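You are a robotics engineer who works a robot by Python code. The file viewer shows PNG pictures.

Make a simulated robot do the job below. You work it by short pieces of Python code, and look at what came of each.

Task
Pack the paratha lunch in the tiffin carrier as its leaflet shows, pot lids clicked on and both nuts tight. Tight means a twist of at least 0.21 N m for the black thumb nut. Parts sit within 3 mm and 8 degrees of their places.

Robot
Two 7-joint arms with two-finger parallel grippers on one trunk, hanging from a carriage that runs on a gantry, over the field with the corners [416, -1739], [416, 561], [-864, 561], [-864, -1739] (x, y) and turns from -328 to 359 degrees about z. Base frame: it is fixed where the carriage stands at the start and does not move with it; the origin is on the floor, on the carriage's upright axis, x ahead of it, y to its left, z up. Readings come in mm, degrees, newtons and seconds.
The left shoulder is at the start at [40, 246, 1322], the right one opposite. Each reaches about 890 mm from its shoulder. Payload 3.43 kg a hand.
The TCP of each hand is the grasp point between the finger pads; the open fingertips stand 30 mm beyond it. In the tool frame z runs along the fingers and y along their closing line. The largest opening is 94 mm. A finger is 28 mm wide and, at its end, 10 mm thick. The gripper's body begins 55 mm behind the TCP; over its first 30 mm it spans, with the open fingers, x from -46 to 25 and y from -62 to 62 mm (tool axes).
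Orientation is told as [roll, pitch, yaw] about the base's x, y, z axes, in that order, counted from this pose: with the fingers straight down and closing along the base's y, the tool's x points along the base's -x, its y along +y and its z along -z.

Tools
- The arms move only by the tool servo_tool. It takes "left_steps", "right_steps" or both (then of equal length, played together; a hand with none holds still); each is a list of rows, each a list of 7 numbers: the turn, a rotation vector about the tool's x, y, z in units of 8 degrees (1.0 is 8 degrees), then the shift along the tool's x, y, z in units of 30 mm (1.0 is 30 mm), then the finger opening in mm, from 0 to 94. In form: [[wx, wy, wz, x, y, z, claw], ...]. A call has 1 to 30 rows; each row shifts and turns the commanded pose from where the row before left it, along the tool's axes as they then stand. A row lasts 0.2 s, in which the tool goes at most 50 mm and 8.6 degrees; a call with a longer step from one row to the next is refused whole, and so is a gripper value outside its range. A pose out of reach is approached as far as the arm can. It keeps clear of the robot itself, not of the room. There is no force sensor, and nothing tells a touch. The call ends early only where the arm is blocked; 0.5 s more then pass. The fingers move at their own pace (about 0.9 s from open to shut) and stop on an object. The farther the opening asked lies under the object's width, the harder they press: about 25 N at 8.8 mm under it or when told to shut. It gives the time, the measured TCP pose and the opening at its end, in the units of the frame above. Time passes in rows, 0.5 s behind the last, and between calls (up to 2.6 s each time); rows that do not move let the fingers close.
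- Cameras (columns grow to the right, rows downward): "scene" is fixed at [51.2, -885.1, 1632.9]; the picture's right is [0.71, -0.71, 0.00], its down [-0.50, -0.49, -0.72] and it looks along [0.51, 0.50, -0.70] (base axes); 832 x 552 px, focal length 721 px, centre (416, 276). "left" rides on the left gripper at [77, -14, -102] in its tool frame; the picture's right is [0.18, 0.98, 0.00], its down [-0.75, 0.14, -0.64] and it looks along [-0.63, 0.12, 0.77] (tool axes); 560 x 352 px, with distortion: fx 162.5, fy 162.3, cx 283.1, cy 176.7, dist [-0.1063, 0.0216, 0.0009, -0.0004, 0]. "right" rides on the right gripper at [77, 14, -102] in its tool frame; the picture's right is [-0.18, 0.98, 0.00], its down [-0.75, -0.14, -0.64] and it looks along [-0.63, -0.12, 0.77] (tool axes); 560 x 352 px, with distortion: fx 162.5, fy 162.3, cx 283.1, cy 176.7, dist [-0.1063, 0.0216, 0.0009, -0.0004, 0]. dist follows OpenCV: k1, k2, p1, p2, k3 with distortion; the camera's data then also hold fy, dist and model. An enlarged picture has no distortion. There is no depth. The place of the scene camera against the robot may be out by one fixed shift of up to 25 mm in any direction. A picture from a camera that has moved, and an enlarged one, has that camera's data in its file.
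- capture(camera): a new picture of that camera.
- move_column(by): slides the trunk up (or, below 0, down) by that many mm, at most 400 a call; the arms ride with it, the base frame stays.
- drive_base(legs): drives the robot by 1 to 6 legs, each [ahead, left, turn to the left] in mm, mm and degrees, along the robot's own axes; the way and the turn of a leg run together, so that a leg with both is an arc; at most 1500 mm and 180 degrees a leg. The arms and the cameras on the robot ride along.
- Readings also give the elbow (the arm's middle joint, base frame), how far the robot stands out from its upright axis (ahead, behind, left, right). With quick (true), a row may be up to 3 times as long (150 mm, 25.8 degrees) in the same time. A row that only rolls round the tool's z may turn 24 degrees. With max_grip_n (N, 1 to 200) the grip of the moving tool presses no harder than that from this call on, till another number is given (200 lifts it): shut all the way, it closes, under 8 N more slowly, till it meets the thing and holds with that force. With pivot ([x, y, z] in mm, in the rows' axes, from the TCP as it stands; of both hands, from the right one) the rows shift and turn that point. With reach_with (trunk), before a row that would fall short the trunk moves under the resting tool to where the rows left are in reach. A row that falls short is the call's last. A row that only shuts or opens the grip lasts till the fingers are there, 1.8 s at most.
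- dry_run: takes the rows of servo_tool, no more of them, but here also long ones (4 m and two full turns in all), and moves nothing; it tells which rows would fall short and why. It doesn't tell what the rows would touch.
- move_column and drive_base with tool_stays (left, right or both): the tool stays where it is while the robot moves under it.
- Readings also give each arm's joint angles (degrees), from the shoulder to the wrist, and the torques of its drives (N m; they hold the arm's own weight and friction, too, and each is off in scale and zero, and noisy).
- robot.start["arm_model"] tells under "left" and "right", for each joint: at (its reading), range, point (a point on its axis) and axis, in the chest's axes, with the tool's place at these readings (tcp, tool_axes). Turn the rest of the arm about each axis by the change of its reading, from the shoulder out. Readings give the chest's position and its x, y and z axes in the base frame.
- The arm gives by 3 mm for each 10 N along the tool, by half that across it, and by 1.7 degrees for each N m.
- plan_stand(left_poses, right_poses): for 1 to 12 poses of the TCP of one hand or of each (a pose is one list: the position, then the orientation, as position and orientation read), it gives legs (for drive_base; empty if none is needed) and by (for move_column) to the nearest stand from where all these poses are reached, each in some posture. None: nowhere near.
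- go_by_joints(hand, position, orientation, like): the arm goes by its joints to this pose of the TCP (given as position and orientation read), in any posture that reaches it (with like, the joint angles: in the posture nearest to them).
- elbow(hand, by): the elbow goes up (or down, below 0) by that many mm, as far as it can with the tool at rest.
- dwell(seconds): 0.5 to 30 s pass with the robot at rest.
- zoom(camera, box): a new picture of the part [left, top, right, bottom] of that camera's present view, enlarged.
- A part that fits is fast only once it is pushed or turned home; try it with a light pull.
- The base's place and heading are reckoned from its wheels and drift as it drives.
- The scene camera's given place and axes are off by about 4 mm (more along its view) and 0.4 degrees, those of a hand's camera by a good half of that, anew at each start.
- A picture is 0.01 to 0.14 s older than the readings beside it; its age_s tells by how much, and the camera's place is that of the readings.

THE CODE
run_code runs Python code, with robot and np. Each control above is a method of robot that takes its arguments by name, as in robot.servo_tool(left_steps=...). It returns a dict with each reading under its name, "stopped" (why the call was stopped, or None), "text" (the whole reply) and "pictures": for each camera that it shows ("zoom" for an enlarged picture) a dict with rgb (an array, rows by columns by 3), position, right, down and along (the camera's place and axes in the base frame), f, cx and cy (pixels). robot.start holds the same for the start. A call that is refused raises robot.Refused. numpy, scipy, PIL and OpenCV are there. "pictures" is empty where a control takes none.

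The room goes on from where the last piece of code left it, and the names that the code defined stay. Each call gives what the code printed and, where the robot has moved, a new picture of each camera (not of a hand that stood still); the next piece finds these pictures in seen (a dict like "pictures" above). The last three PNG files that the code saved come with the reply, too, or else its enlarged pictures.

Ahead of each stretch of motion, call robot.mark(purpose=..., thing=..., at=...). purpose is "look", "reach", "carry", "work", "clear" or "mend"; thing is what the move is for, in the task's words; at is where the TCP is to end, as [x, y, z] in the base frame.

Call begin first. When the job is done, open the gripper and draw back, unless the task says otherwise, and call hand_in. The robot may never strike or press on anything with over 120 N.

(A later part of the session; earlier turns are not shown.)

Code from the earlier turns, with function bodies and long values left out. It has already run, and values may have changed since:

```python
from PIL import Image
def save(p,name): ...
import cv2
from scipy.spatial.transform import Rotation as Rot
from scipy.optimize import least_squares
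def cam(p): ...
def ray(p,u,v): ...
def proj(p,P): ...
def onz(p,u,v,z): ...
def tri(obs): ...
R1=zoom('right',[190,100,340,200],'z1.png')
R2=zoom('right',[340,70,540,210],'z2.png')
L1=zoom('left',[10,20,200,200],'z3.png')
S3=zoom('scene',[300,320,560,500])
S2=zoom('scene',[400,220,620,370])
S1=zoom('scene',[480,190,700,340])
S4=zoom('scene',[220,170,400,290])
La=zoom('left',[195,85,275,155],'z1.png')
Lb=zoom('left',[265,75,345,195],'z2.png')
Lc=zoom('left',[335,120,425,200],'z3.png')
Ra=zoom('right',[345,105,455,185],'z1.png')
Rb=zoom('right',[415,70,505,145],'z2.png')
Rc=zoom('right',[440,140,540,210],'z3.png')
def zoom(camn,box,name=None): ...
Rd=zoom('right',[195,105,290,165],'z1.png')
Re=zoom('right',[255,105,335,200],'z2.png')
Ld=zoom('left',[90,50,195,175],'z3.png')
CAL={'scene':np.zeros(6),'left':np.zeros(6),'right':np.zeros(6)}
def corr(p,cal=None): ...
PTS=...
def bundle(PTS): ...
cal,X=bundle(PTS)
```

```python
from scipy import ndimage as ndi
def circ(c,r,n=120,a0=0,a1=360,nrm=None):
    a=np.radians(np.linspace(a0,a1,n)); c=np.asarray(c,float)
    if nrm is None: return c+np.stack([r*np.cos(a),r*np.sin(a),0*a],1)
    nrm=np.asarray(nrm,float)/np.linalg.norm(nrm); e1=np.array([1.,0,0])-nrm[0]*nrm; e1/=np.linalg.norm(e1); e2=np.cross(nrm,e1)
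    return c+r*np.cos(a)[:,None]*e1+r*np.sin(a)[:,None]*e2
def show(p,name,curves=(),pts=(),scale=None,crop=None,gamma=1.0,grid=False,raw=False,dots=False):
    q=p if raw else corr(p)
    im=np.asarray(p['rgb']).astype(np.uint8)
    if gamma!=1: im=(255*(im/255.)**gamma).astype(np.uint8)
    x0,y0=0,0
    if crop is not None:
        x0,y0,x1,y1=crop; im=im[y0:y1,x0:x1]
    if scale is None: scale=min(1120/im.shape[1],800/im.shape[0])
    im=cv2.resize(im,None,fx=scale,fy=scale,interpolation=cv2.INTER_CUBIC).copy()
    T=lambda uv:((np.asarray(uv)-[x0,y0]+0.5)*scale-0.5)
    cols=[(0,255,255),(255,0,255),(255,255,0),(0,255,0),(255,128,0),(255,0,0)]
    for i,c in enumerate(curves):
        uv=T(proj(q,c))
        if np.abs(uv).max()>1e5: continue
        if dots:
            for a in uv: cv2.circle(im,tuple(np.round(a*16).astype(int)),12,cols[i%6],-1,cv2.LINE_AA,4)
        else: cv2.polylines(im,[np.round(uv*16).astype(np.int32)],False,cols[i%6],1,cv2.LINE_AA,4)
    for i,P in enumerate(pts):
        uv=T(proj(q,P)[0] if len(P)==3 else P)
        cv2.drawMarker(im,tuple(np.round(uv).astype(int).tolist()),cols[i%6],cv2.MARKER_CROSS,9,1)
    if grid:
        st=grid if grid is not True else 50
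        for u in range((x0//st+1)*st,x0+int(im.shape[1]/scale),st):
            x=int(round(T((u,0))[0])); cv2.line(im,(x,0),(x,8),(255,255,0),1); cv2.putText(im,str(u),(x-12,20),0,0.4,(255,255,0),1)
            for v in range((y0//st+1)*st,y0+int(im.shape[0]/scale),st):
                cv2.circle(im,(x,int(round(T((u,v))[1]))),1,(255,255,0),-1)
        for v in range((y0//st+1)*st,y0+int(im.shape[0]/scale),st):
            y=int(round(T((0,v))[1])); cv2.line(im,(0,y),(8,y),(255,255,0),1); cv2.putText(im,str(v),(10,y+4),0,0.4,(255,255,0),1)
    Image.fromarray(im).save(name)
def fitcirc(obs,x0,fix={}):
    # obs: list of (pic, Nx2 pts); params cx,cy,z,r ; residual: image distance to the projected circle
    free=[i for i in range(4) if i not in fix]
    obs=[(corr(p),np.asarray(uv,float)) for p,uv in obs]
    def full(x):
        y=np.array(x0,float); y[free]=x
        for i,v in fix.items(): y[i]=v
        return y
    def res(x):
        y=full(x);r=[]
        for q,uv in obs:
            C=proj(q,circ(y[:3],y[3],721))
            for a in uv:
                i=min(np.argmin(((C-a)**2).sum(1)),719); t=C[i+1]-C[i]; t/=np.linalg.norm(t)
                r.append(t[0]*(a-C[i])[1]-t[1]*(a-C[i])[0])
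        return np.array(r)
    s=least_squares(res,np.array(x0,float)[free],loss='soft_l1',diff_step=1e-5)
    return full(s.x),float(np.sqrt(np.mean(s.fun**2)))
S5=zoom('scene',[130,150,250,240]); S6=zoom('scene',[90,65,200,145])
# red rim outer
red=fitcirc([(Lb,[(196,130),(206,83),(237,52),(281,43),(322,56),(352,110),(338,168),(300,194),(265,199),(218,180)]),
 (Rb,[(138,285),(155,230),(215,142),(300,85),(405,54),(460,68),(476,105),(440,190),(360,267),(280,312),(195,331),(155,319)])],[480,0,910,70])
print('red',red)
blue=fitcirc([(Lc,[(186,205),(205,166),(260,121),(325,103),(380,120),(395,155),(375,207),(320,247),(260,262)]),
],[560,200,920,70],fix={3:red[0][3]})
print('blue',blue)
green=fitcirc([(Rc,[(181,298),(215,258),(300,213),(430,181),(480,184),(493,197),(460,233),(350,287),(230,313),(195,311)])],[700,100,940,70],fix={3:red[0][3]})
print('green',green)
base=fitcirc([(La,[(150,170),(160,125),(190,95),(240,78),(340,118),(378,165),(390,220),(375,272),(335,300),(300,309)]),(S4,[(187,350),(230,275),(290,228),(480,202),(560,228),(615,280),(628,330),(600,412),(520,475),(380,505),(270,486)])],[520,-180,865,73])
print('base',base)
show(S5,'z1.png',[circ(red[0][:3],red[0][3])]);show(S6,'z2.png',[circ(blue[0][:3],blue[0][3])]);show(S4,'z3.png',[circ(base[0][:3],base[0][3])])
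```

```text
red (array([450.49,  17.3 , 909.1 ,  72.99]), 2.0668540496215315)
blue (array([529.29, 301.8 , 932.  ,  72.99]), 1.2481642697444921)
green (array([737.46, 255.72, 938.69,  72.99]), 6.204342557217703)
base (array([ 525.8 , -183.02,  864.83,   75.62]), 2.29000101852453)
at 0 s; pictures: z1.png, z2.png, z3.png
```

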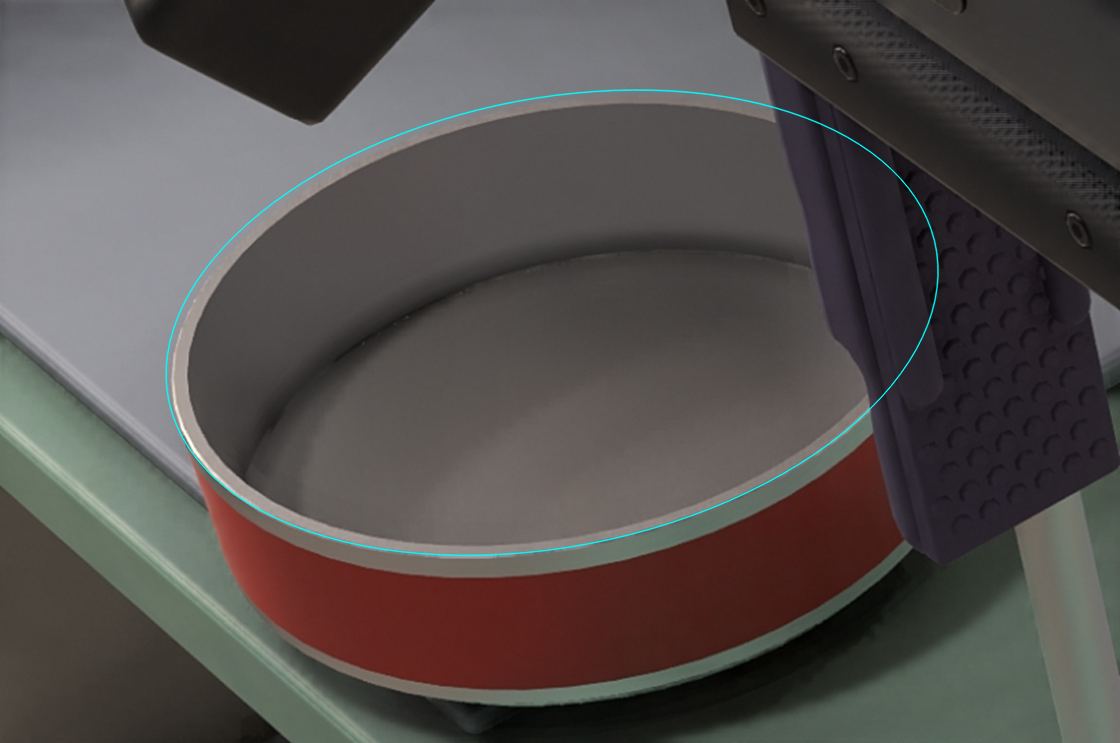

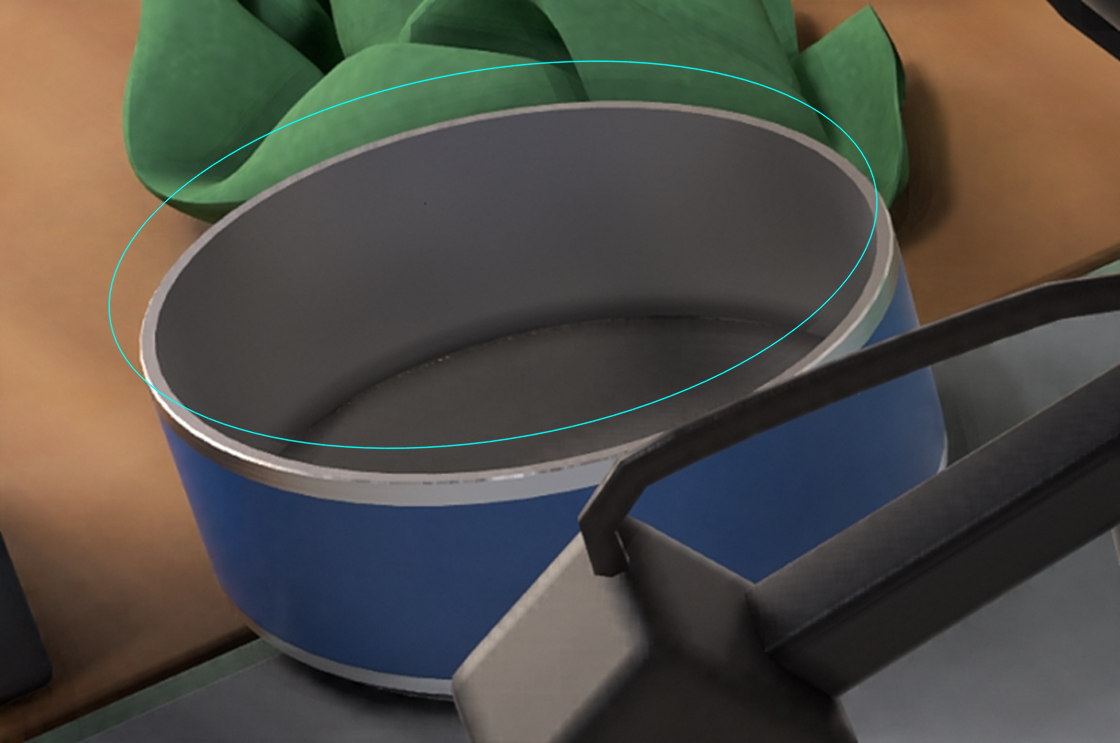

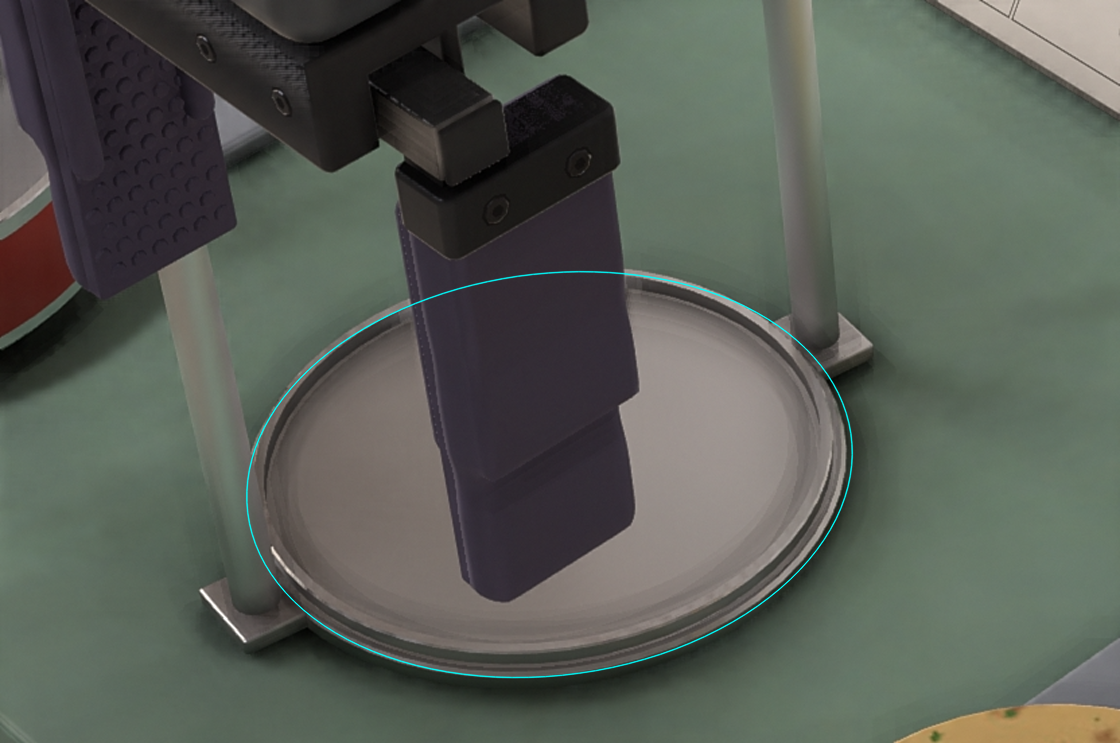

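```python
def edgepts(p,C,w=6,pol=0,chan=None,thr=3,sig=0.8,cal=None):
    """C: Nx3 curve (ccw from above). returns idx, uv of the edges along the image normal; pol=+1: brighter outside"""
    q=corr(p,cal); uv=proj(q,C); t=np.gradient(uv,axis=0); t/=np.linalg.norm(t,axis=1)[:,None]+1e-12
    n=np.stack([t[:,1],-t[:,0]],1)
    cen=uv.mean(0) if chan is None or True else None
    if np.sum((uv-cen)*n)<0: n=-n
    im=np.asarray(p['rgb']).astype(float)
    g=im.mean(2) if chan is None else chan(im)
    g=ndi.gaussian_filter(g,sig)
    s=np.arange(-w,w+0.01,0.25); out=[];idx=[];N=[]
    H,W=g.shape
    for i,(a,d,tt) in enumerate(zip(uv,n,t)):
        if not(w+3<a[0]<W-w-3 and w+3<a[1]<H-w-3): continue
        pr=0
        for k in(-1.5,0,1.5):
            P=a+k*tt+s[:,None]*d
            pr=pr+ndi.map_coordinates(g,[P[:,1],P[:,0]],order=1)/3
        dg=ndi.gaussian_filter1d(pr,2,order=1)*4
        sc=np.abs(dg) if pol==0 else pol*dg
        j=np.argmax(sc)
        if sc[j]<thr or j in(0,len(s)-1): continue
        out.append(a+s[j]*d);idx.append(i);N.append(d)
    return np.array(idx,int),np.array(out).reshape(-1,2),np.array(N).reshape(-1,2)
def autocirc(specs,x0,fix={},ws=(8,4,2.5),n=180,verbose=True):
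    """specs: list of (pic, dict(pol,chan,rng,thr)); x=(cx,cy,z,r)"""
    x=np.array(x0,float)
    for i,v in fix.items(): x[i]=v
    free=[i for i in range(4) if i not in fix]
    ang=np.linspace(0,360,n)
    for w in ws:
        E=[]
        for p,o in specs:
            idx,uv,N=edgepts(p,circ(x[:3],x[3],n),w,o.get('pol',0),o.get('chan'),o.get('thr',3))
            if 'rng' in o:
                k=np.zeros(len(idx),bool)
                for a0,a1 in o['rng']: k|=((ang[idx]-a0)%360)<=((a1-a0)%360)
                idx,uv,N=idx[k],uv[k],N[k]
            E.append((corr(p),idx,uv,N))
        def res(y,sep=False):
            z=x.copy();z[free]=y;C=circ(z[:3],z[3],n)
            r=[((proj(q,C[idx])-uv)*N).sum(1) for q,idx,uv,N in E if len(idx)]
            return r if sep else np.concatenate(r)
        s=least_squares(res,x[free],loss='cauchy',f_scale=0.7)
        x[free]=s.x
    if verbose: print(x,[(len(r),round(float(np.median(np.abs(r))),2)) for r in res(s.x,True)])
    return x
Lr=zoom('left',[270,82,336,146]); Rg=zoom('right',[450,155,535,205]); Rbl=zoom('right',[500,90,560,165])
o={'pol':1}
red_in=autocirc([(S5,o),(Rb,o),(Lr,o)],[450.5,17,909,69.5])
blue_in=autocirc([(S6,o),(Lc,o),(Rbl,o)],[532,297,922,69.5],ws=(20,12,6,3))
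green_in=autocirc([(Rg,o),(Rc,o)],[737,255,938,69.5],fix={3:red_in[3]},ws=(20,12,6,3))
show(S6,'z1.png',[circ(blue_in[:3],blue_in[3])]);show(Rg,'z2.png',[circ(green_in[:3],green_in[3])]);show(Lr,'z3.png',[circ(red_in[:3],red_in[3])])
```

```text
[450.78  17.29 909.43  70.5 ] [(69, 0.74), (180, 1.32), (165, 0.08)]
[541.4  326.65 908.3   70.51] [(175, 0.46), (140, 1.26), (23, 1.99)]
[785.96 331.98 907.43  70.5 ] [(89, 1.16), (94, 0.92)]
at 0 s; pictures: z1.png, z2.png, z3.png
```

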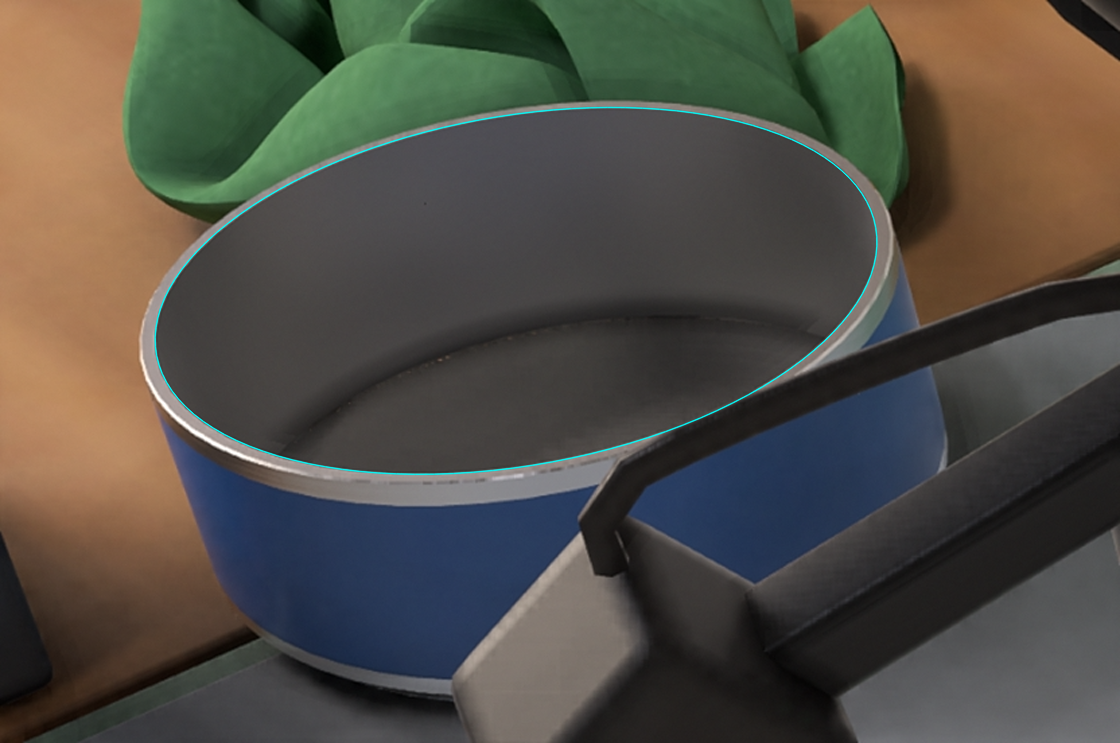

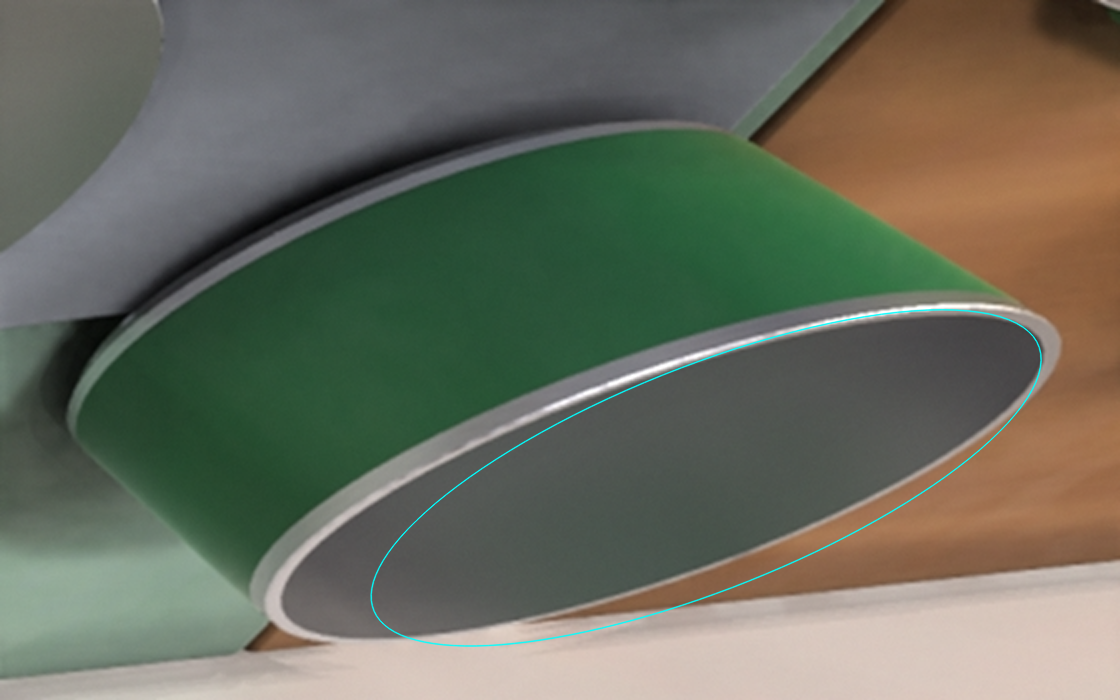

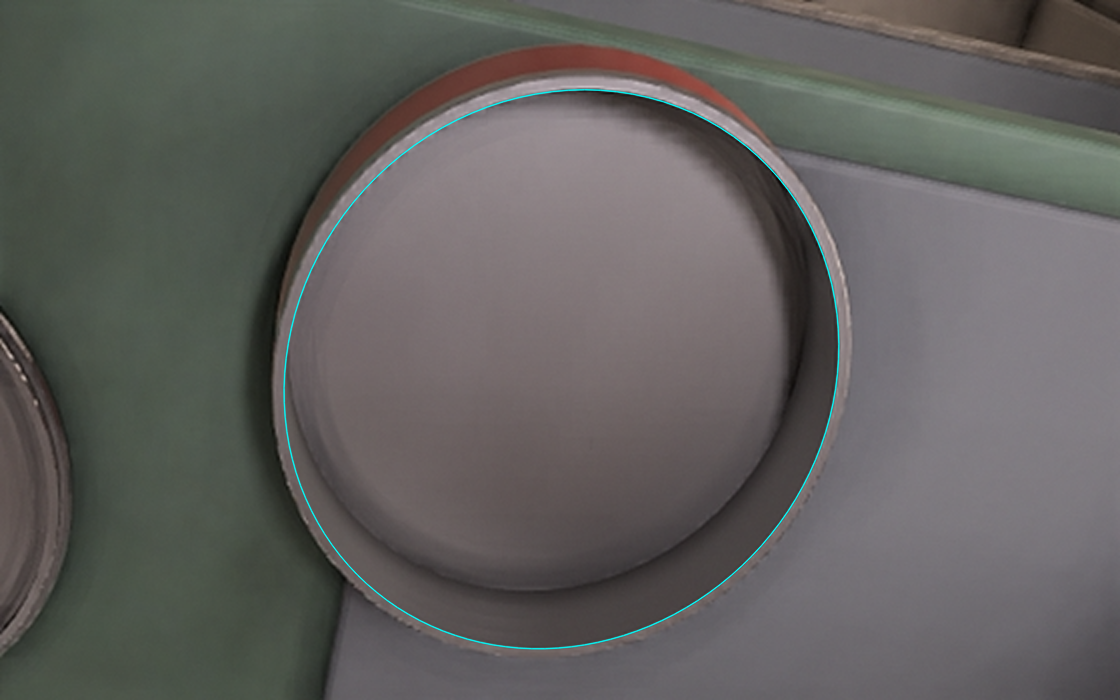

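```python
g0=fitcirc([(Rg,np.array([(282,600),(330,530),(480,440),(700,355),(940,311),(1020,325),(1042,360),(1000,420),(860,502),(640,585),(420,633),(330,637)])/2-0.25)],[737,255,938,70.5],fix={3:70.5});print(g0)
green_in=autocirc([(Rg,o),(Rc,o)],g0[0],fix={3:70.5},ws=(4,3))
b0=autocirc([(Lc,o)],blue_in,fix={3:70.5},ws=(6,4,3))
b1=autocirc([(S6,o)],blue_in,fix={3:70.5},ws=(6,4,3))
r0=autocirc([(Lr,o)],red_in,fix={3:70.5},ws=(6,4,3))
r1=autocirc([(S5,o)],red_in,fix={3:70.5},ws=(6,4,3))
r2=autocirc([(Rb,o)],red_in,fix={3:70.5},ws=(6,4,3))
show(Lc,'z1.png',[circ(blue_in[:3],blue_in[3]),circ(green_in[:3],green_in[3])]);show(Rbl,'z2.png',[circ(blue_in[:3],blue_in[3])]);show(Rb,'z3.png',[circ(red_in[:3],red_in[3])])
```

```text
(array([747.42, 270.05, 934.43,  70.5 ]), 9.00060092676899)
[759.22 288.29 927.03  70.5 ] [(69, 1.57), (88, 1.47)]
[534.93 312.18 921.57  70.5 ] [(160, 0.01)]
[541.67 327.28 907.92  70.5 ] [(175, 0.49)]
[450.61  17.22 909.75  70.5 ] [(165, 0.0)]
[457.49  33.23 895.74  70.5 ] [(137, 0.25)]
[452.79  20.89 906.77  70.5 ] [(180, 0.01)]
at 0 s; pictures: z1.png, z2.png, z3.png
```

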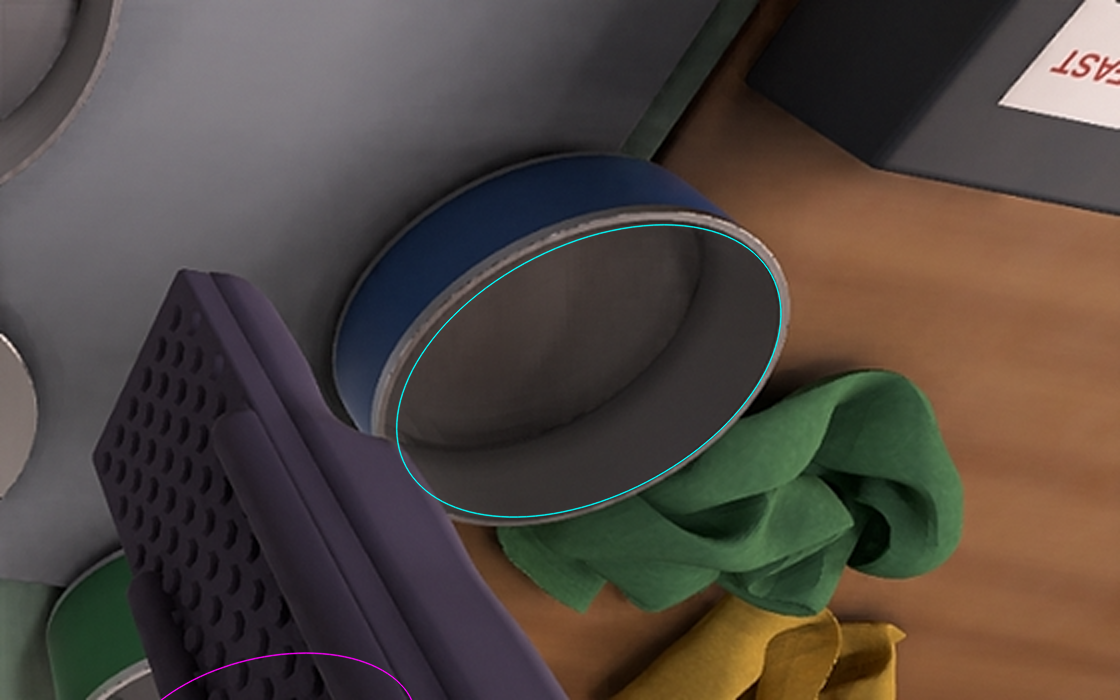

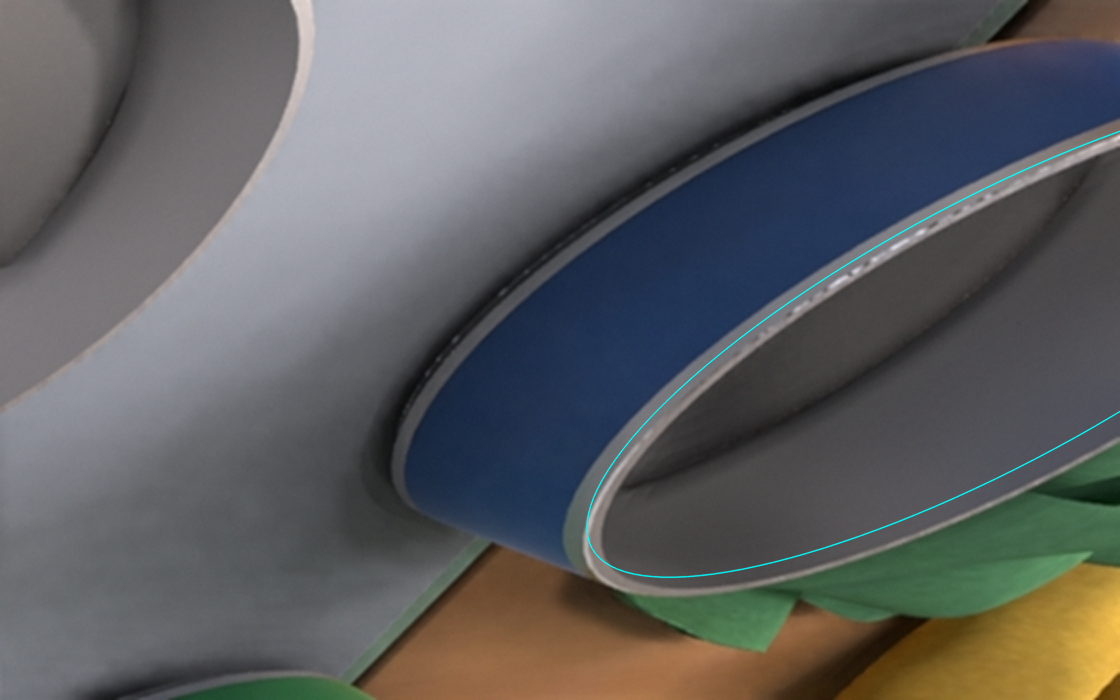

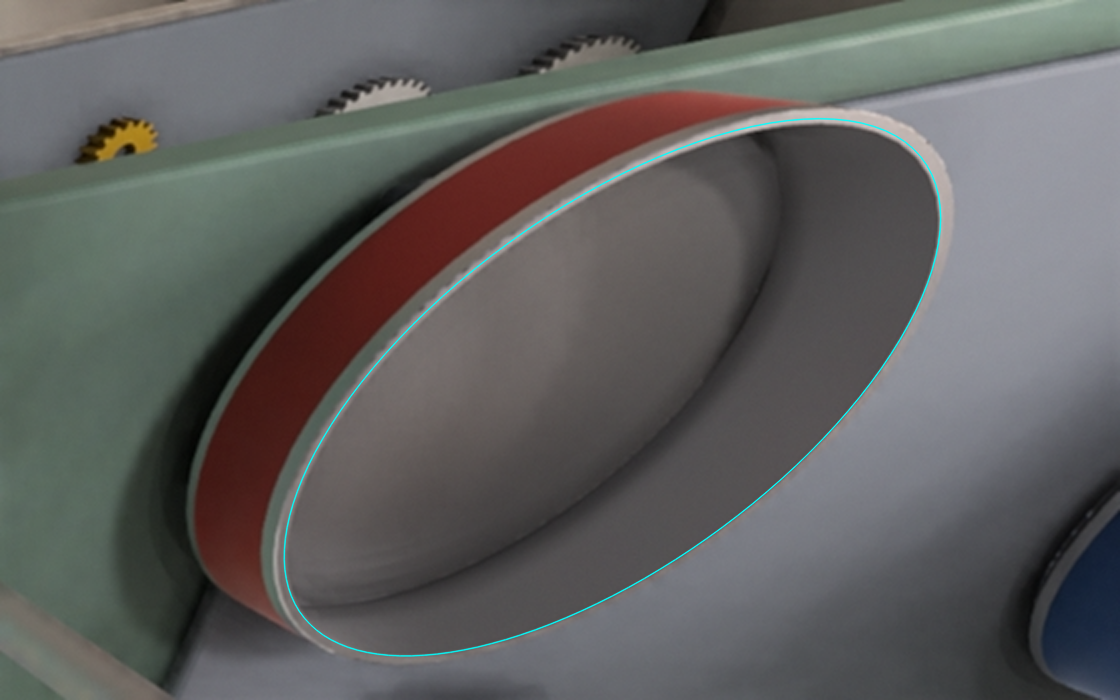

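```python
def edgepts(p,C,w=6,pol=0,chan=None,thr=3,sig=0.8,cal=None):
    q=corr(p,cal); uv=proj(q,C); t=np.gradient(uv,axis=0); t/=np.linalg.norm(t,axis=1)[:,None]+1e-12
    n=np.stack([t[:,1],-t[:,0]],1)
    if np.sum((uv-uv.mean(0))*n)<0: n=-n
    im=np.asarray(p['rgb']).astype(float)
    g=im.mean(2) if chan is None else chan(im)
    g=ndi.gaussian_filter(g,sig)
    s=np.arange(-w-1,w+1.01,0.25); out=[];idx=[];N=[]
    H,W=g.shape
    for i,(a,d,tt) in enumerate(zip(uv,n,t)):
        if not(w+3<a[0]<W-w-3 and w+3<a[1]<H-w-3): continue
        pr=0
        for k in(-1.5,0,1.5):
            P=a+k*tt+s[:,None]*d
            pr=pr+ndi.map_coordinates(g,[P[:,1],P[:,0]],order=1)/3
        dg=ndi.gaussian_filter1d(pr,2,order=1,mode='nearest')*4
        sc=np.abs(dg) if pol==0 else pol*dg
        j=4+np.argmax(sc[4:-4])
        if sc[j]<thr or j in(4,len(s)-5): continue
        den=sc[j-1]-2*sc[j]+sc[j+1]; off=0.5*(sc[j-1]-sc[j+1])/den if den<0 else 0
        out.append(a+(s[j]+0.25*off)*d);idx.append(i);N.append(d)
    return np.array(idx,int),np.array(out).reshape(-1,2),np.array(N).reshape(-1,2)
def getE(p,x,o,w=3,n=120):
    ang=np.linspace(0,360,n)
    idx,uv,N=edgepts(p,circ(x[:3],x[3],n),w,o.get('pol',0),o.get('chan'),o.get('thr',3))
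    if 'rng' in o:
        k=np.zeros(len(idx),bool)
        for a0,a1 in o['rng']: k|=((ang[idx]-a0)%360)<=((a1-a0)%360)
        idx,uv,N=idx[k],uv[k],N[k]
    return (p,uv)
def circres(q,uv,x,nrm=None):
    # distance in px (approx) between image points and the projected circle
    o=np.asarray(q['position']); 
    if 'dist' in q: D=np.array([ray(q,*a)[1] for a in uv])
    else: D=q['along']+((uv[:,0]-q['cx'])/q['f'])[:,None]*q['right']+((uv[:,1]-q['cy'])/q['f'])[:,None]*q['down']
    P=o+D*((x[2]-o[2])/D[:,2])[:,None]
    a=np.arctan2(P[:,1]-x[1],P[:,0]-x[0])
    f=lambda a: proj(q,np.stack([x[0]+x[3]*np.cos(a),x[1]+x[3]*np.sin(a),x[2]+0*a],1))
    A=f(a);T=f(a+1e-3)-A;T/=np.linalg.norm(T,axis=1)[:,None]
    return T[:,0]*(uv-A)[:,1]-T[:,1]*(uv-A)[:,0]
def fitcirc(obs,x0,fix={},verbose=True):
    free=[i for i in range(4) if i not in fix]
    obs=[(corr(p),np.asarray(uv,float)) for p,uv in obs]
    def full(x):
        y=np.array(x0,float); y[free]=x
        for i,v in fix.items(): y[i]=v
        return y
    s=least_squares(lambda x:np.concatenate([circres(q,uv,full(x)) for q,uv in obs]),np.array(x0,float)[free],loss='soft_l1')
    if verbose: print(full(s.x),'rms',round(float(np.sqrt(np.mean(s.fun**2))),2))
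    return full(s.x)
def autocirc(specs,x0,fix={},ws=(8,4,2.5),n=150,verbose=True):
    x=np.array(x0,float)
    for i,v in fix.items(): x[i]=v
    free=[i for i in range(4) if i not in fix]
    for w in ws:
        E=[getE(p,x,o,w,n) for p,o in specs]; E=[(corr(p),uv) for p,uv in E if len(uv)]
        def res(y,sep=False):
            z=x.copy();z[free]=y
            r=[circres(q,uv,z) for q,uv in E]
            return r if sep else np.concatenate(r)
        s=least_squares(res,x[free],loss='cauchy',f_scale=0.7); x[free]=s.x
    if verbose: print(x,[(len(r),round(float(np.median(np.abs(r))),2)) for r in res(s.x,True)])
    return x
g0=fitcirc([(Rg,np.array([(282,600),(330,530),(480,440),(700,355),(940,311),(1020,325),(1042,360),(1000,420),(860,502),(640,585),(420,633),(330,637)])/2-0.25)],[700,200,950,70.5],fix={3:70.5})
g0=autocirc([(Rg,o)],g0,fix={3:70.5},ws=(4,3))
b2=autocirc([(Rbl,o)],b0,fix={3:70.5},ws=(8,6,4,3))
CIR={'red':dict(x=r0.copy(),rk='tier',E=[getE(Lr,r0,o),getE(S5,r1,o),getE(Rb,r2,o)]),
'blue':dict(x=b0.copy(),rk='tier',E=[getE(Lc,b0,o),getE(S6,b1,o),getE(Rbl,b2,o)]),
'green':dict(x=g0.copy(),rk='tier',E=[getE(Rg,g0,o)])}
PTS['ringA']=[(S2,145,170),(Ld,381,273)];PTS['ringB']=[(S2,276,257),(Ld,320,264)]
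def bundle(PTS,CIR,extra=None,verbose=True):
    names=list(PTS);cn=list(CIR);rks=sorted({c['rk'] for c in CIR.values()})
    X0=np.concatenate([tri([(corr(p),u,v) for p,u,v in PTS[n]])[0] for n in names])
    C0=np.concatenate([CIR[c]['x'][:3] for c in cn]); R0=[[c['x'][3] for c in CIR.values() if c['rk']==k][0] for k in rks]
    def unpack(x):
        i=18+len(X0);j=i+len(C0);r=dict(zip(rks,x[j:]))
        return {'scene':x[:6],'left':x[6:12],'right':x[12:18]},x[18:i].reshape(-1,3),[np.r_[c,r[CIR[n]['rk']]] for n,c in zip(cn,x[i:j].reshape(-1,3))]
    def res(x):
        cal,X,C=unpack(x);r=[];Q={}
        def cc(p):
            if id(p) not in Q: Q[id(p)]=corr(p,cal)
            return Q[id(p)]
        for n,P in zip(names,X):
            for p,u,v in PTS[n]: r+=list((proj(cc(p),P)[0]-[u,v])/0.8)
        for n,c in zip(cn,C):
            for p,uv in CIR[n]['E']: r+=list(circres(cc(p),uv,c)/1.5)
        r+=list(cal['scene'][:3]/0.3)+list(cal['scene'][3:]/13)
        for h in('left','right'): r+=list(cal[h][:3]/0.2)+list(cal[h][3:]/1.8)
        if extra: r+=list(extra(cal,cc))
        return np.array(r)
    s=least_squares(res,np.concatenate([CAL['scene'],CAL['left'],CAL['right'],X0,C0,R0]),loss='soft_l1')
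    cal,X,C=unpack(s.x)
    if verbose:
        for n,P in zip(names,X): print(n,P,[np.round(proj(corr(p,cal),P)[0]-[u,v],1).tolist() for p,u,v in PTS[n]])
        for n,c in zip(cn,C): print(n,c,[round(float(np.median(np.abs(circres(corr(p,cal),uv,c)))),2) for p,uv in CIR[n]['E']])
        print(cal)
    return cal,dict(zip(names,X)),dict(zip(cn,C))
cal,X,C=bundle(PTS,CIR)
```

```text
[747.91 270.82 934.01  70.5 ] rms 9.04
[754.2  280.38 928.98  70.5 ] [(35, 1.34)]
[539.06 318.95 916.82  70.5 ] [(91, 0.11)]
holeL [ 409.98 -357.36  878.45] [[-0.0, 0.1], [-0.0, 0.2], [0.1, 0.0], [-0.0, -0.1]]
holeR [ 410.1  -520.35  878.06] [[-0.2, 0.3], [0.4, 0.1], [-0.0, 0.3], [-0.1, -0.0]]
nut1 [ 411.75 -573.15  886.75] [[0.2, -0.3], [-0.2, -1.0], [-0.0, 0.6]]
nut2 [ 397.77 -629.86  887.12] [[-0.0, -0.0], [-0.1, -0.2], [-0.1, 0.8]]
barc1 [ 398.26 -345.36  877.77] [[0.0, -0.0], [0.0, 0.1], [0.0, -0.2]]
barc2 [ 421.71 -345.02  877.6 ] [[-0.4, 0.0], [-0.5, -0.0], [0.0, 0.9]]
barc3 [ 398.83 -533.37  878.11] [[-0.3, 0.4], [0.2, 1.3], [-0.0, -0.4]]
barc4 [ 421.66 -532.94  878.06] [[0.3, -0.5], [-0.3, -0.3], [0.4, -0.5]]
lug1 [ 436.19 -157.9   868.94] [[-0.2, 0.2], [-0.0, 0.0], [0.1, 0.5]]
lug2 [ 433.18 -181.29  868.68] [[0.1, 0.2], [-0.0, -0.3], [0.4, 0.6]]
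tipN [ 442.34 -170.98 1073.94] [[-0.0, 0.0], [0.0, -0.0]]
ringA [ 619.3  -369.1   882.92] [[-0.1, 0.2], [-0.1, 1.0]]
ringB [ 618.64 -440.09  884.29] [[-0.1, 0.1], [-0.1, 0.7]]
pot1 [ 627.21 -504.02  907.53] [[-0.1, 0.0], [-0.6, 0.1], [0.2, 0.2]]
pot2 [ 628.61 -568.96  906.2 ] [[0.0, 0.1], [0.9, -0.4], [-0.6, 0.6]]
lid1 [ 560.26 -553.32  880.83] [[0.2, -0.3], [-0.2, -0.4], [0.2, -0.6]]
red [449.6   15.85 914.02  69.58] [0.14, 0.09, 0.07]
blue [532.95 306.84 925.95  69.58] [0.07, 0.11, 0.14]
green [748.71 274.32 935.26  69.58] [1.37]
{'scene': array([-0.32, -0.28,  0.28,  9.77,  9.28,  3.96]), 'left': array([-0.12, -0.01, -0.02, -0.01, -0.39,  2.62]), 'right': array([-0.13,  0.1 ,  0.05, -0.1 ,  0.45, -3.94])}
at 0 s; pictures: none, as the robot has not moved
```

```python
CAL.update(cal)
for n in C: CIR[n]['x']=C[n]
uvg=np.array([(282,600),(330,530),(480,440),(700,355),(940,311),(1020,325),(1042,360),(1000,420),(860,502),(640,585),(420,633),(330,637)])/2-0.25
def fittilt(obs,x0,r):
    obs=[(corr(p),np.asarray(uv,float)) for p,uv in obs]
    def res(x):
        nrm=np.array([x[3],x[4],1.]);out=[]
        for q,uv in obs:
            Cc=proj(q,circ(x[:3],r,1441,nrm=nrm))
            for a in uv:
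                i=min(np.argmin(((Cc-a)**2).sum(1)),1439); t=Cc[i+1]-Cc[i]; t/=np.linalg.norm(t)
                out.append(t[0]*(a-Cc[i])[1]-t[1]*(a-Cc[i])[0])
        return np.array(out)
    s=least_squares(res,x0,loss='soft_l1',x_scale=[1,1,1,.01,.01])
    print(s.x[:3],np.degrees(s.x[3:]),np.sqrt(np.mean(s.fun**2)));return s.x
xg=fittilt([(Rg,uvg)],[740,260,940,0,0],69.58)
Sg=zoom('scene',[190,30,310,110]); Lg=zoom('left',[305,170,365,225])
cv_=[circ(xg[:3],69.58,nrm=[xg[3],xg[4],1])]
show(Rg,'z1.png',cv_);show(Sg,'z2.png',cv_);show(Lg,'z3.png',cv_)
```

```text
[734.78 252.64 943.84] [ 6.09 -0.44] 0.9671368366537938
at 0 s; pictures: z1.png, z2.png, z3.png
```

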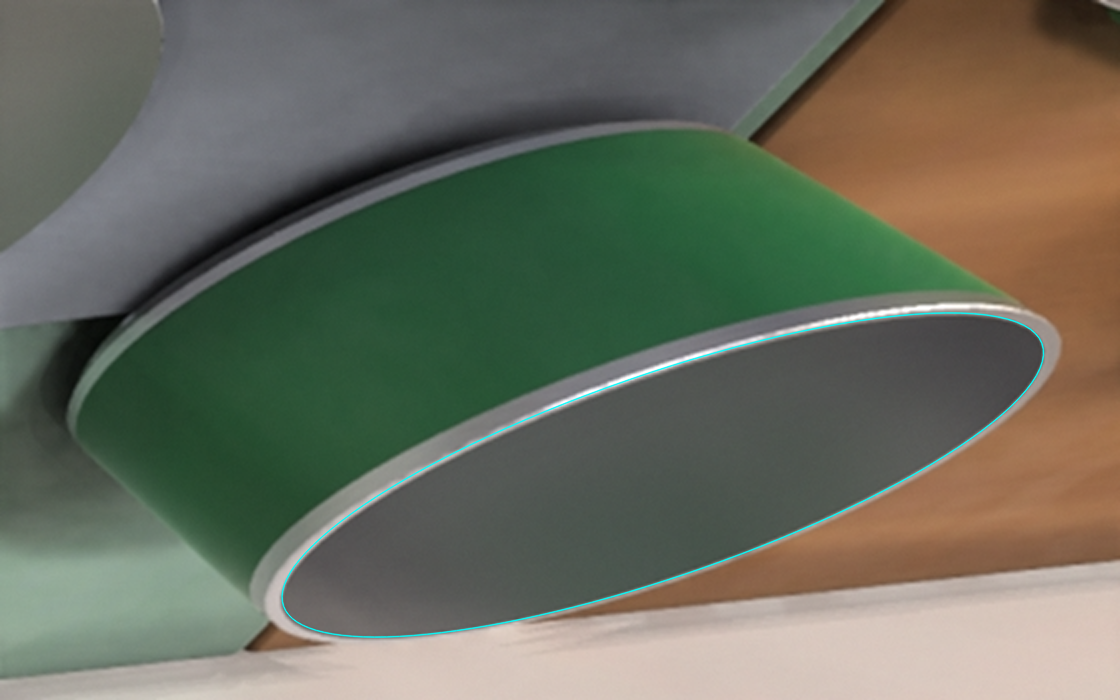

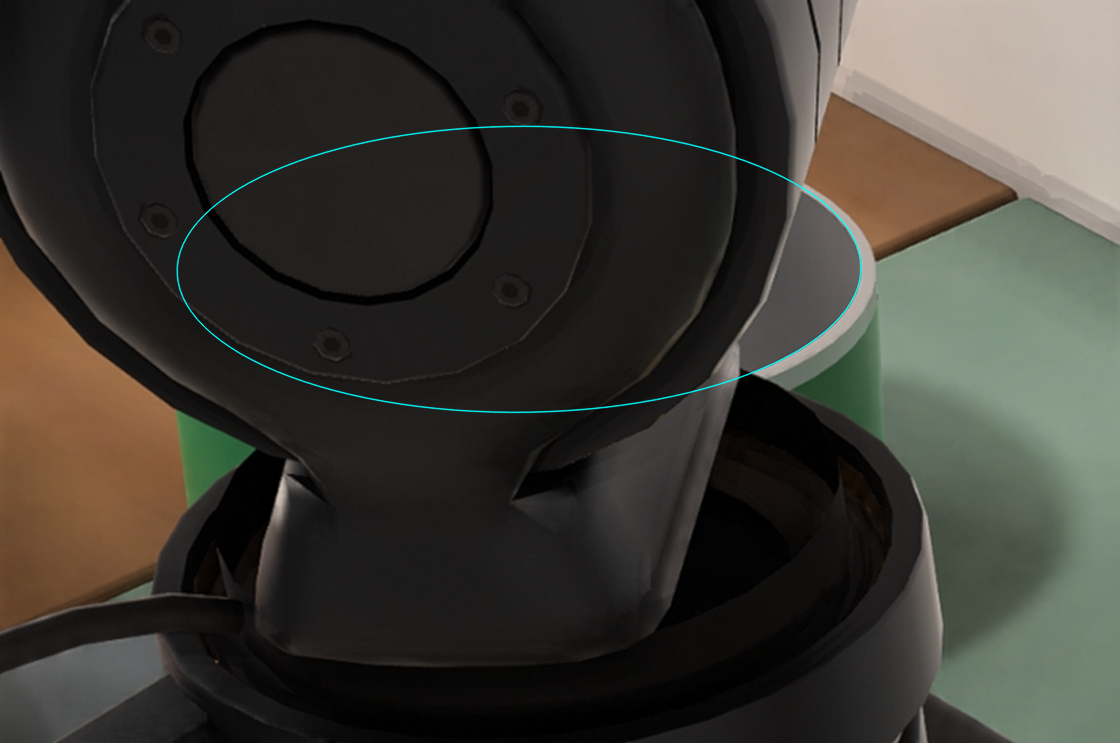

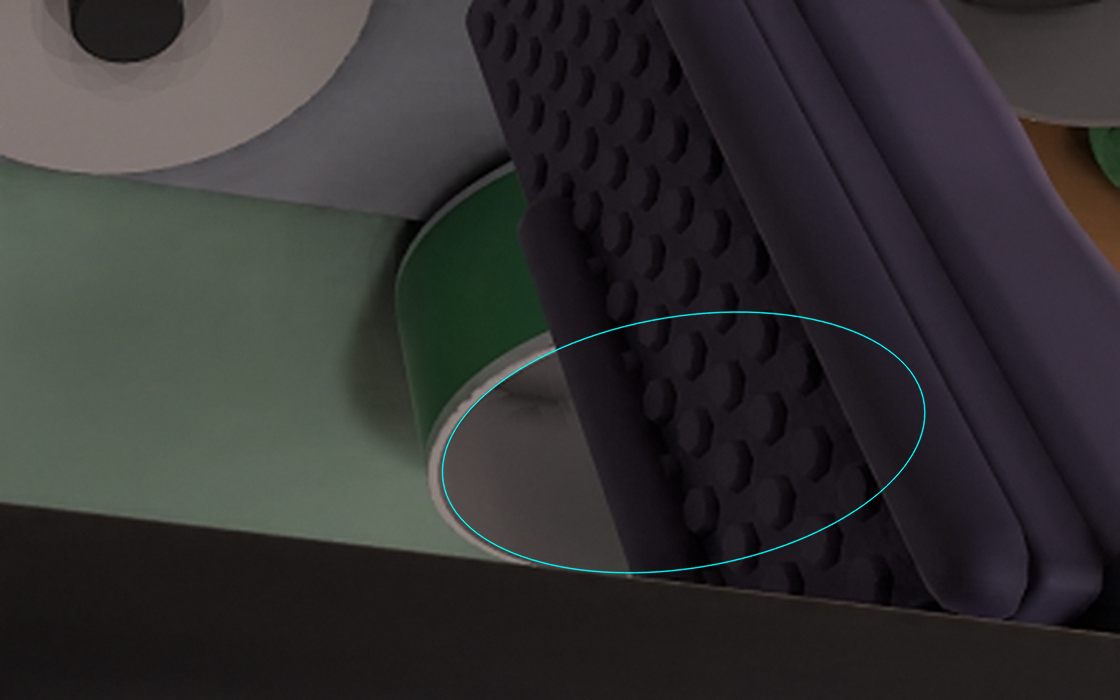

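```python
W1=zoom('scene',[335,265,425,335],'z1.png');W2=zoom('scene',[385,325,505,420],'z2.png');W3=zoom('scene',[415,390,555,495],'z3.png')
print(W1['f'],W2['f'],W3['f'])
```

```text
5687.9 4191.1 3791.9
at 0 s; pictures: z1.png, z2.png, z3.png
```

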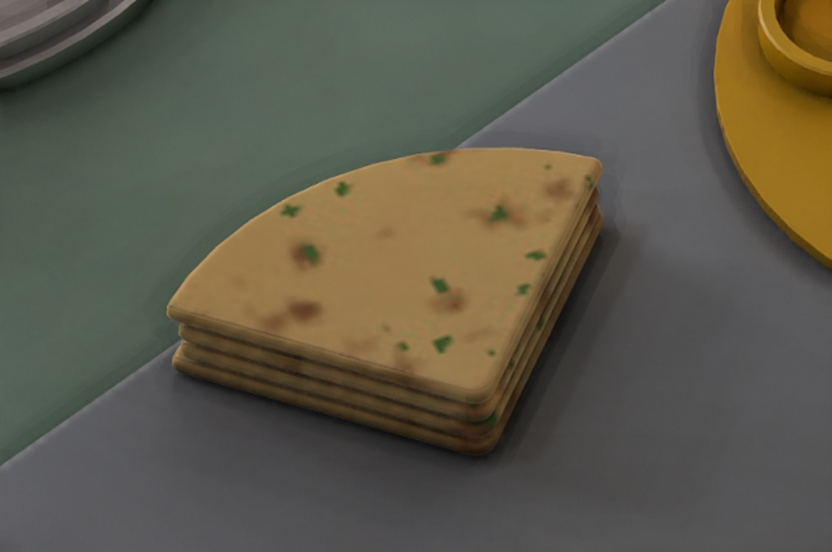

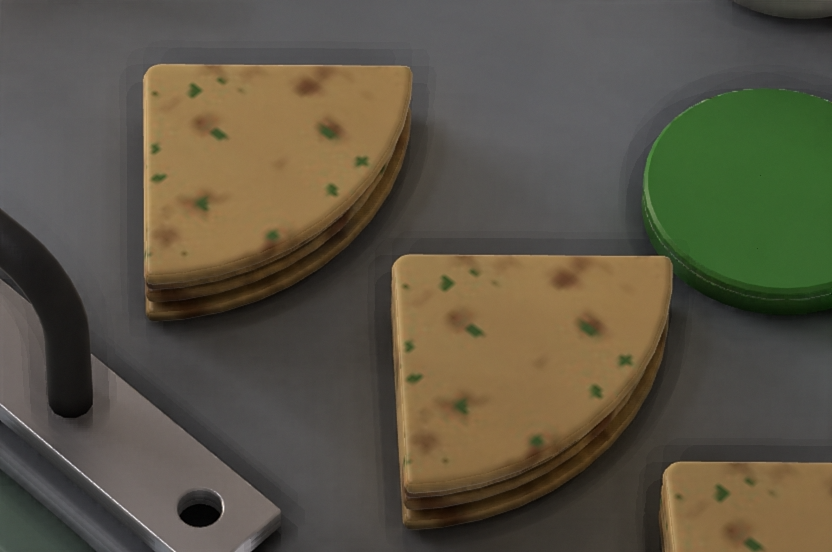

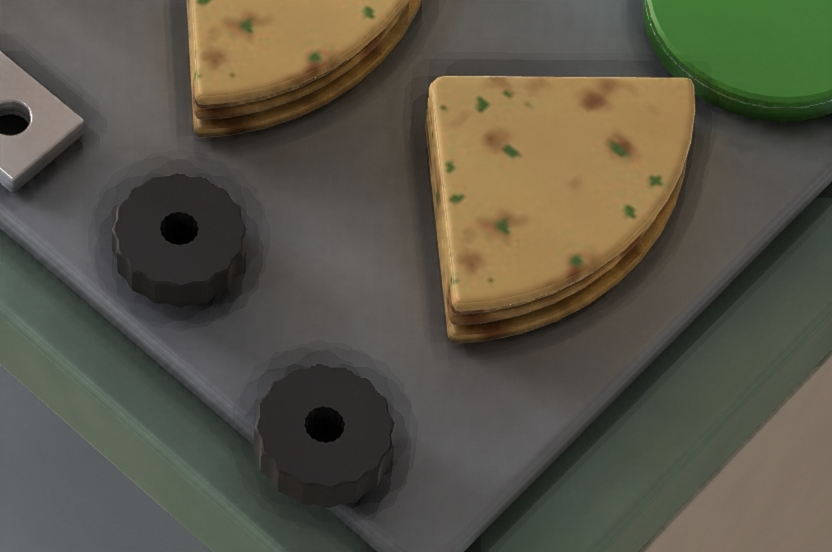

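```python
Rw=zoom('right',[255,128,335,178],'z1.png')
def T(*obs): return tri([(corr(p),u,v) for p,u,v in obs])
def Z(p,u,v,z): return onz(corr(p),u,v,z)
# vertical edge of wedge 1: top (168,308) bottom (174,368)
for z in (886,888,890,892): print(z,Z(W1,168,308,z),Z(W1,602,160,z),Z(W1,492,397,z))
for z in (870,872,874): print(z,Z(W1,175,368,z),Z(W1,604,225,z),Z(W1,490,457,z))
show(Rw,'z1.png',grid=50)
```

```text
886 [ 475.56 -336.34  886.  ] [ 555.46 -365.01  886.  ] [ 501.19 -392.86  886.  ]
888 [ 474.42 -337.85  888.  ] [ 554.11 -366.45  888.  ] [ 499.98 -394.22  888.  ]
890 [ 473.28 -339.37  890.  ] [ 552.75 -367.89  890.  ] [ 498.77 -395.58  890.  ]
892 [ 472.14 -340.88  892.  ] [ 551.4  -369.32  892.  ] [ 497.56 -396.94  892.  ]
870 [ 475.78 -336.24  870.  ] [ 554.8  -365.79  870.  ] [ 500.72 -392.09  870.  ]
872 [ 474.66 -337.72  872.  ] [ 553.47 -367.19  872.  ] [ 499.54 -393.42  872.  ]
874 [ 473.54 -339.2   874.  ] [ 552.15 -368.59  874.  ] [ 498.36 -394.75  874.  ]
at 0 s; pictures: z1.png
```

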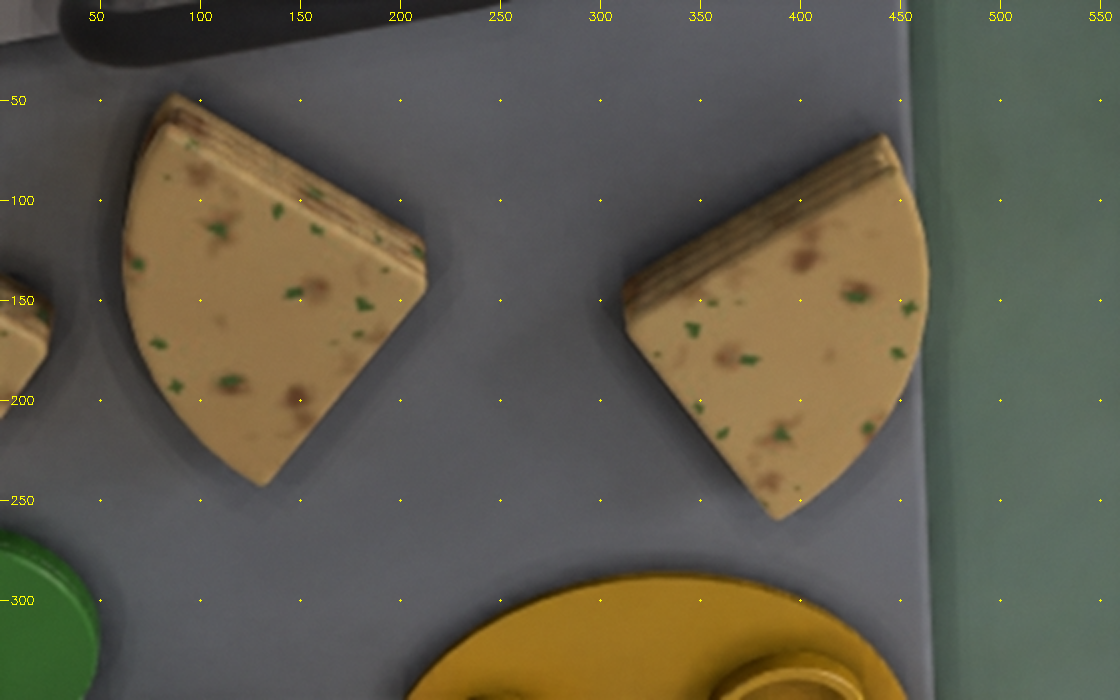

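```python
spots={'a':[(W1,443,344),(Rw,346.5,164.5)],'b':[(W1,440,286),(Rw,375,180)],'c':[(W1,290,211),(Rw,454.5,154)],'d':[(W1,343,189),(Rw,449,176.5)],'e':[(W1,536,256),(Rw,361,216.5)],
'f':[(W2,195,91),(Rw,182,152)],'g':[(W2,362,161),(Rw,88,193)],'h':[(W2,332,190),(Rw,79,171.5)],'i':[(W2,158,178),(Rw,139,105)]}
for k,v in spots.items(): print(k,T(*v))
def ortho(p,z,x0,x1,y0,y1,s=4,name=None,step=10,curves=(),gamma=1):
    # top view: picture up = +x, left = +y
    xs=np.arange(x1,x0,-1/s);ys=np.arange(y1,y0,-1/s)
    Xg,Yg=np.meshgrid(xs,ys,indexing='ij')
    uv=proj(corr(p),np.stack([Xg.ravel(),Yg.ravel(),np.full(Xg.size,z)],1)).astype(np.float32).reshape(Xg.shape+(2,))
    im=cv2.remap(np.asarray(p['rgb']).astype(np.uint8),uv[...,0],uv[...,1],cv2.INTER_CUBIC)
    if gamma!=1: im=(255*(im/255.)**gamma).astype(np.uint8)
    raw=im.copy()
    if name:
        for x in np.arange(np.ceil(x0/step)*step,x1,step):
            r=int(round((x1-x)*s)); cv2.putText(im,str(int(x)),(2,r+4),0,0.38,(255,255,0),1)
            for y in np.arange(np.ceil(y0/step)*step,y1,step): cv2.circle(im,(int(round((y1-y)*s)),r),1,(0,255,255),-1)
        for y in np.arange(np.ceil(y0/step)*step,y1,step): cv2.putText(im,str(int(y)),(int((y1-y)*s)-16,12),0,0.38,(255,255,0),1)
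        for i,c in enumerate(curves):
            cv2.polylines(im,[np.round(np.stack([(y1-c[:,1])*s,(x1-c[:,0])*s],1)*16).astype(np.int32)],False,[(255,0,255),(0,255,0),(255,0,0)][i%3],1,cv2.LINE_AA,4)
        Image.fromarray(im).save(name)
    return raw
ortho(W1,889,460,570,-410,-320,8,'z1.png');ortho(W2,889,450,560,-590,-430,7,'z2.png');ortho(W3,889,380,540,-680,-540,6,'z3.png');
```

```text
a (array([ 501.55, -380.34,  890.05]), [0.15, 0.15])
b (array([ 511.04, -369.57,  889.84]), [0.25, 0.25])
c (array([ 504.53, -337.17,  890.26]), [0.2, 0.2])
d (array([ 515.04, -339.7 ,  889.96]), [0.12, 0.12])
e (array([ 527.64, -376.81,  890.33]), [0.15, 0.15])
f (array([ 483.71, -444.73,  889.95]), [0.07, 0.07])
g (array([ 495.25, -486.42,  890.49]), [0.04, 0.04])
h (array([ 484.49, -487.47,  890.63]), [0.06, 0.06])
i (array([ 459.85, -457.13,  890.32]), [0.09, 0.09])
at 0 s; pictures: z1.png, z2.png, z3.png
```

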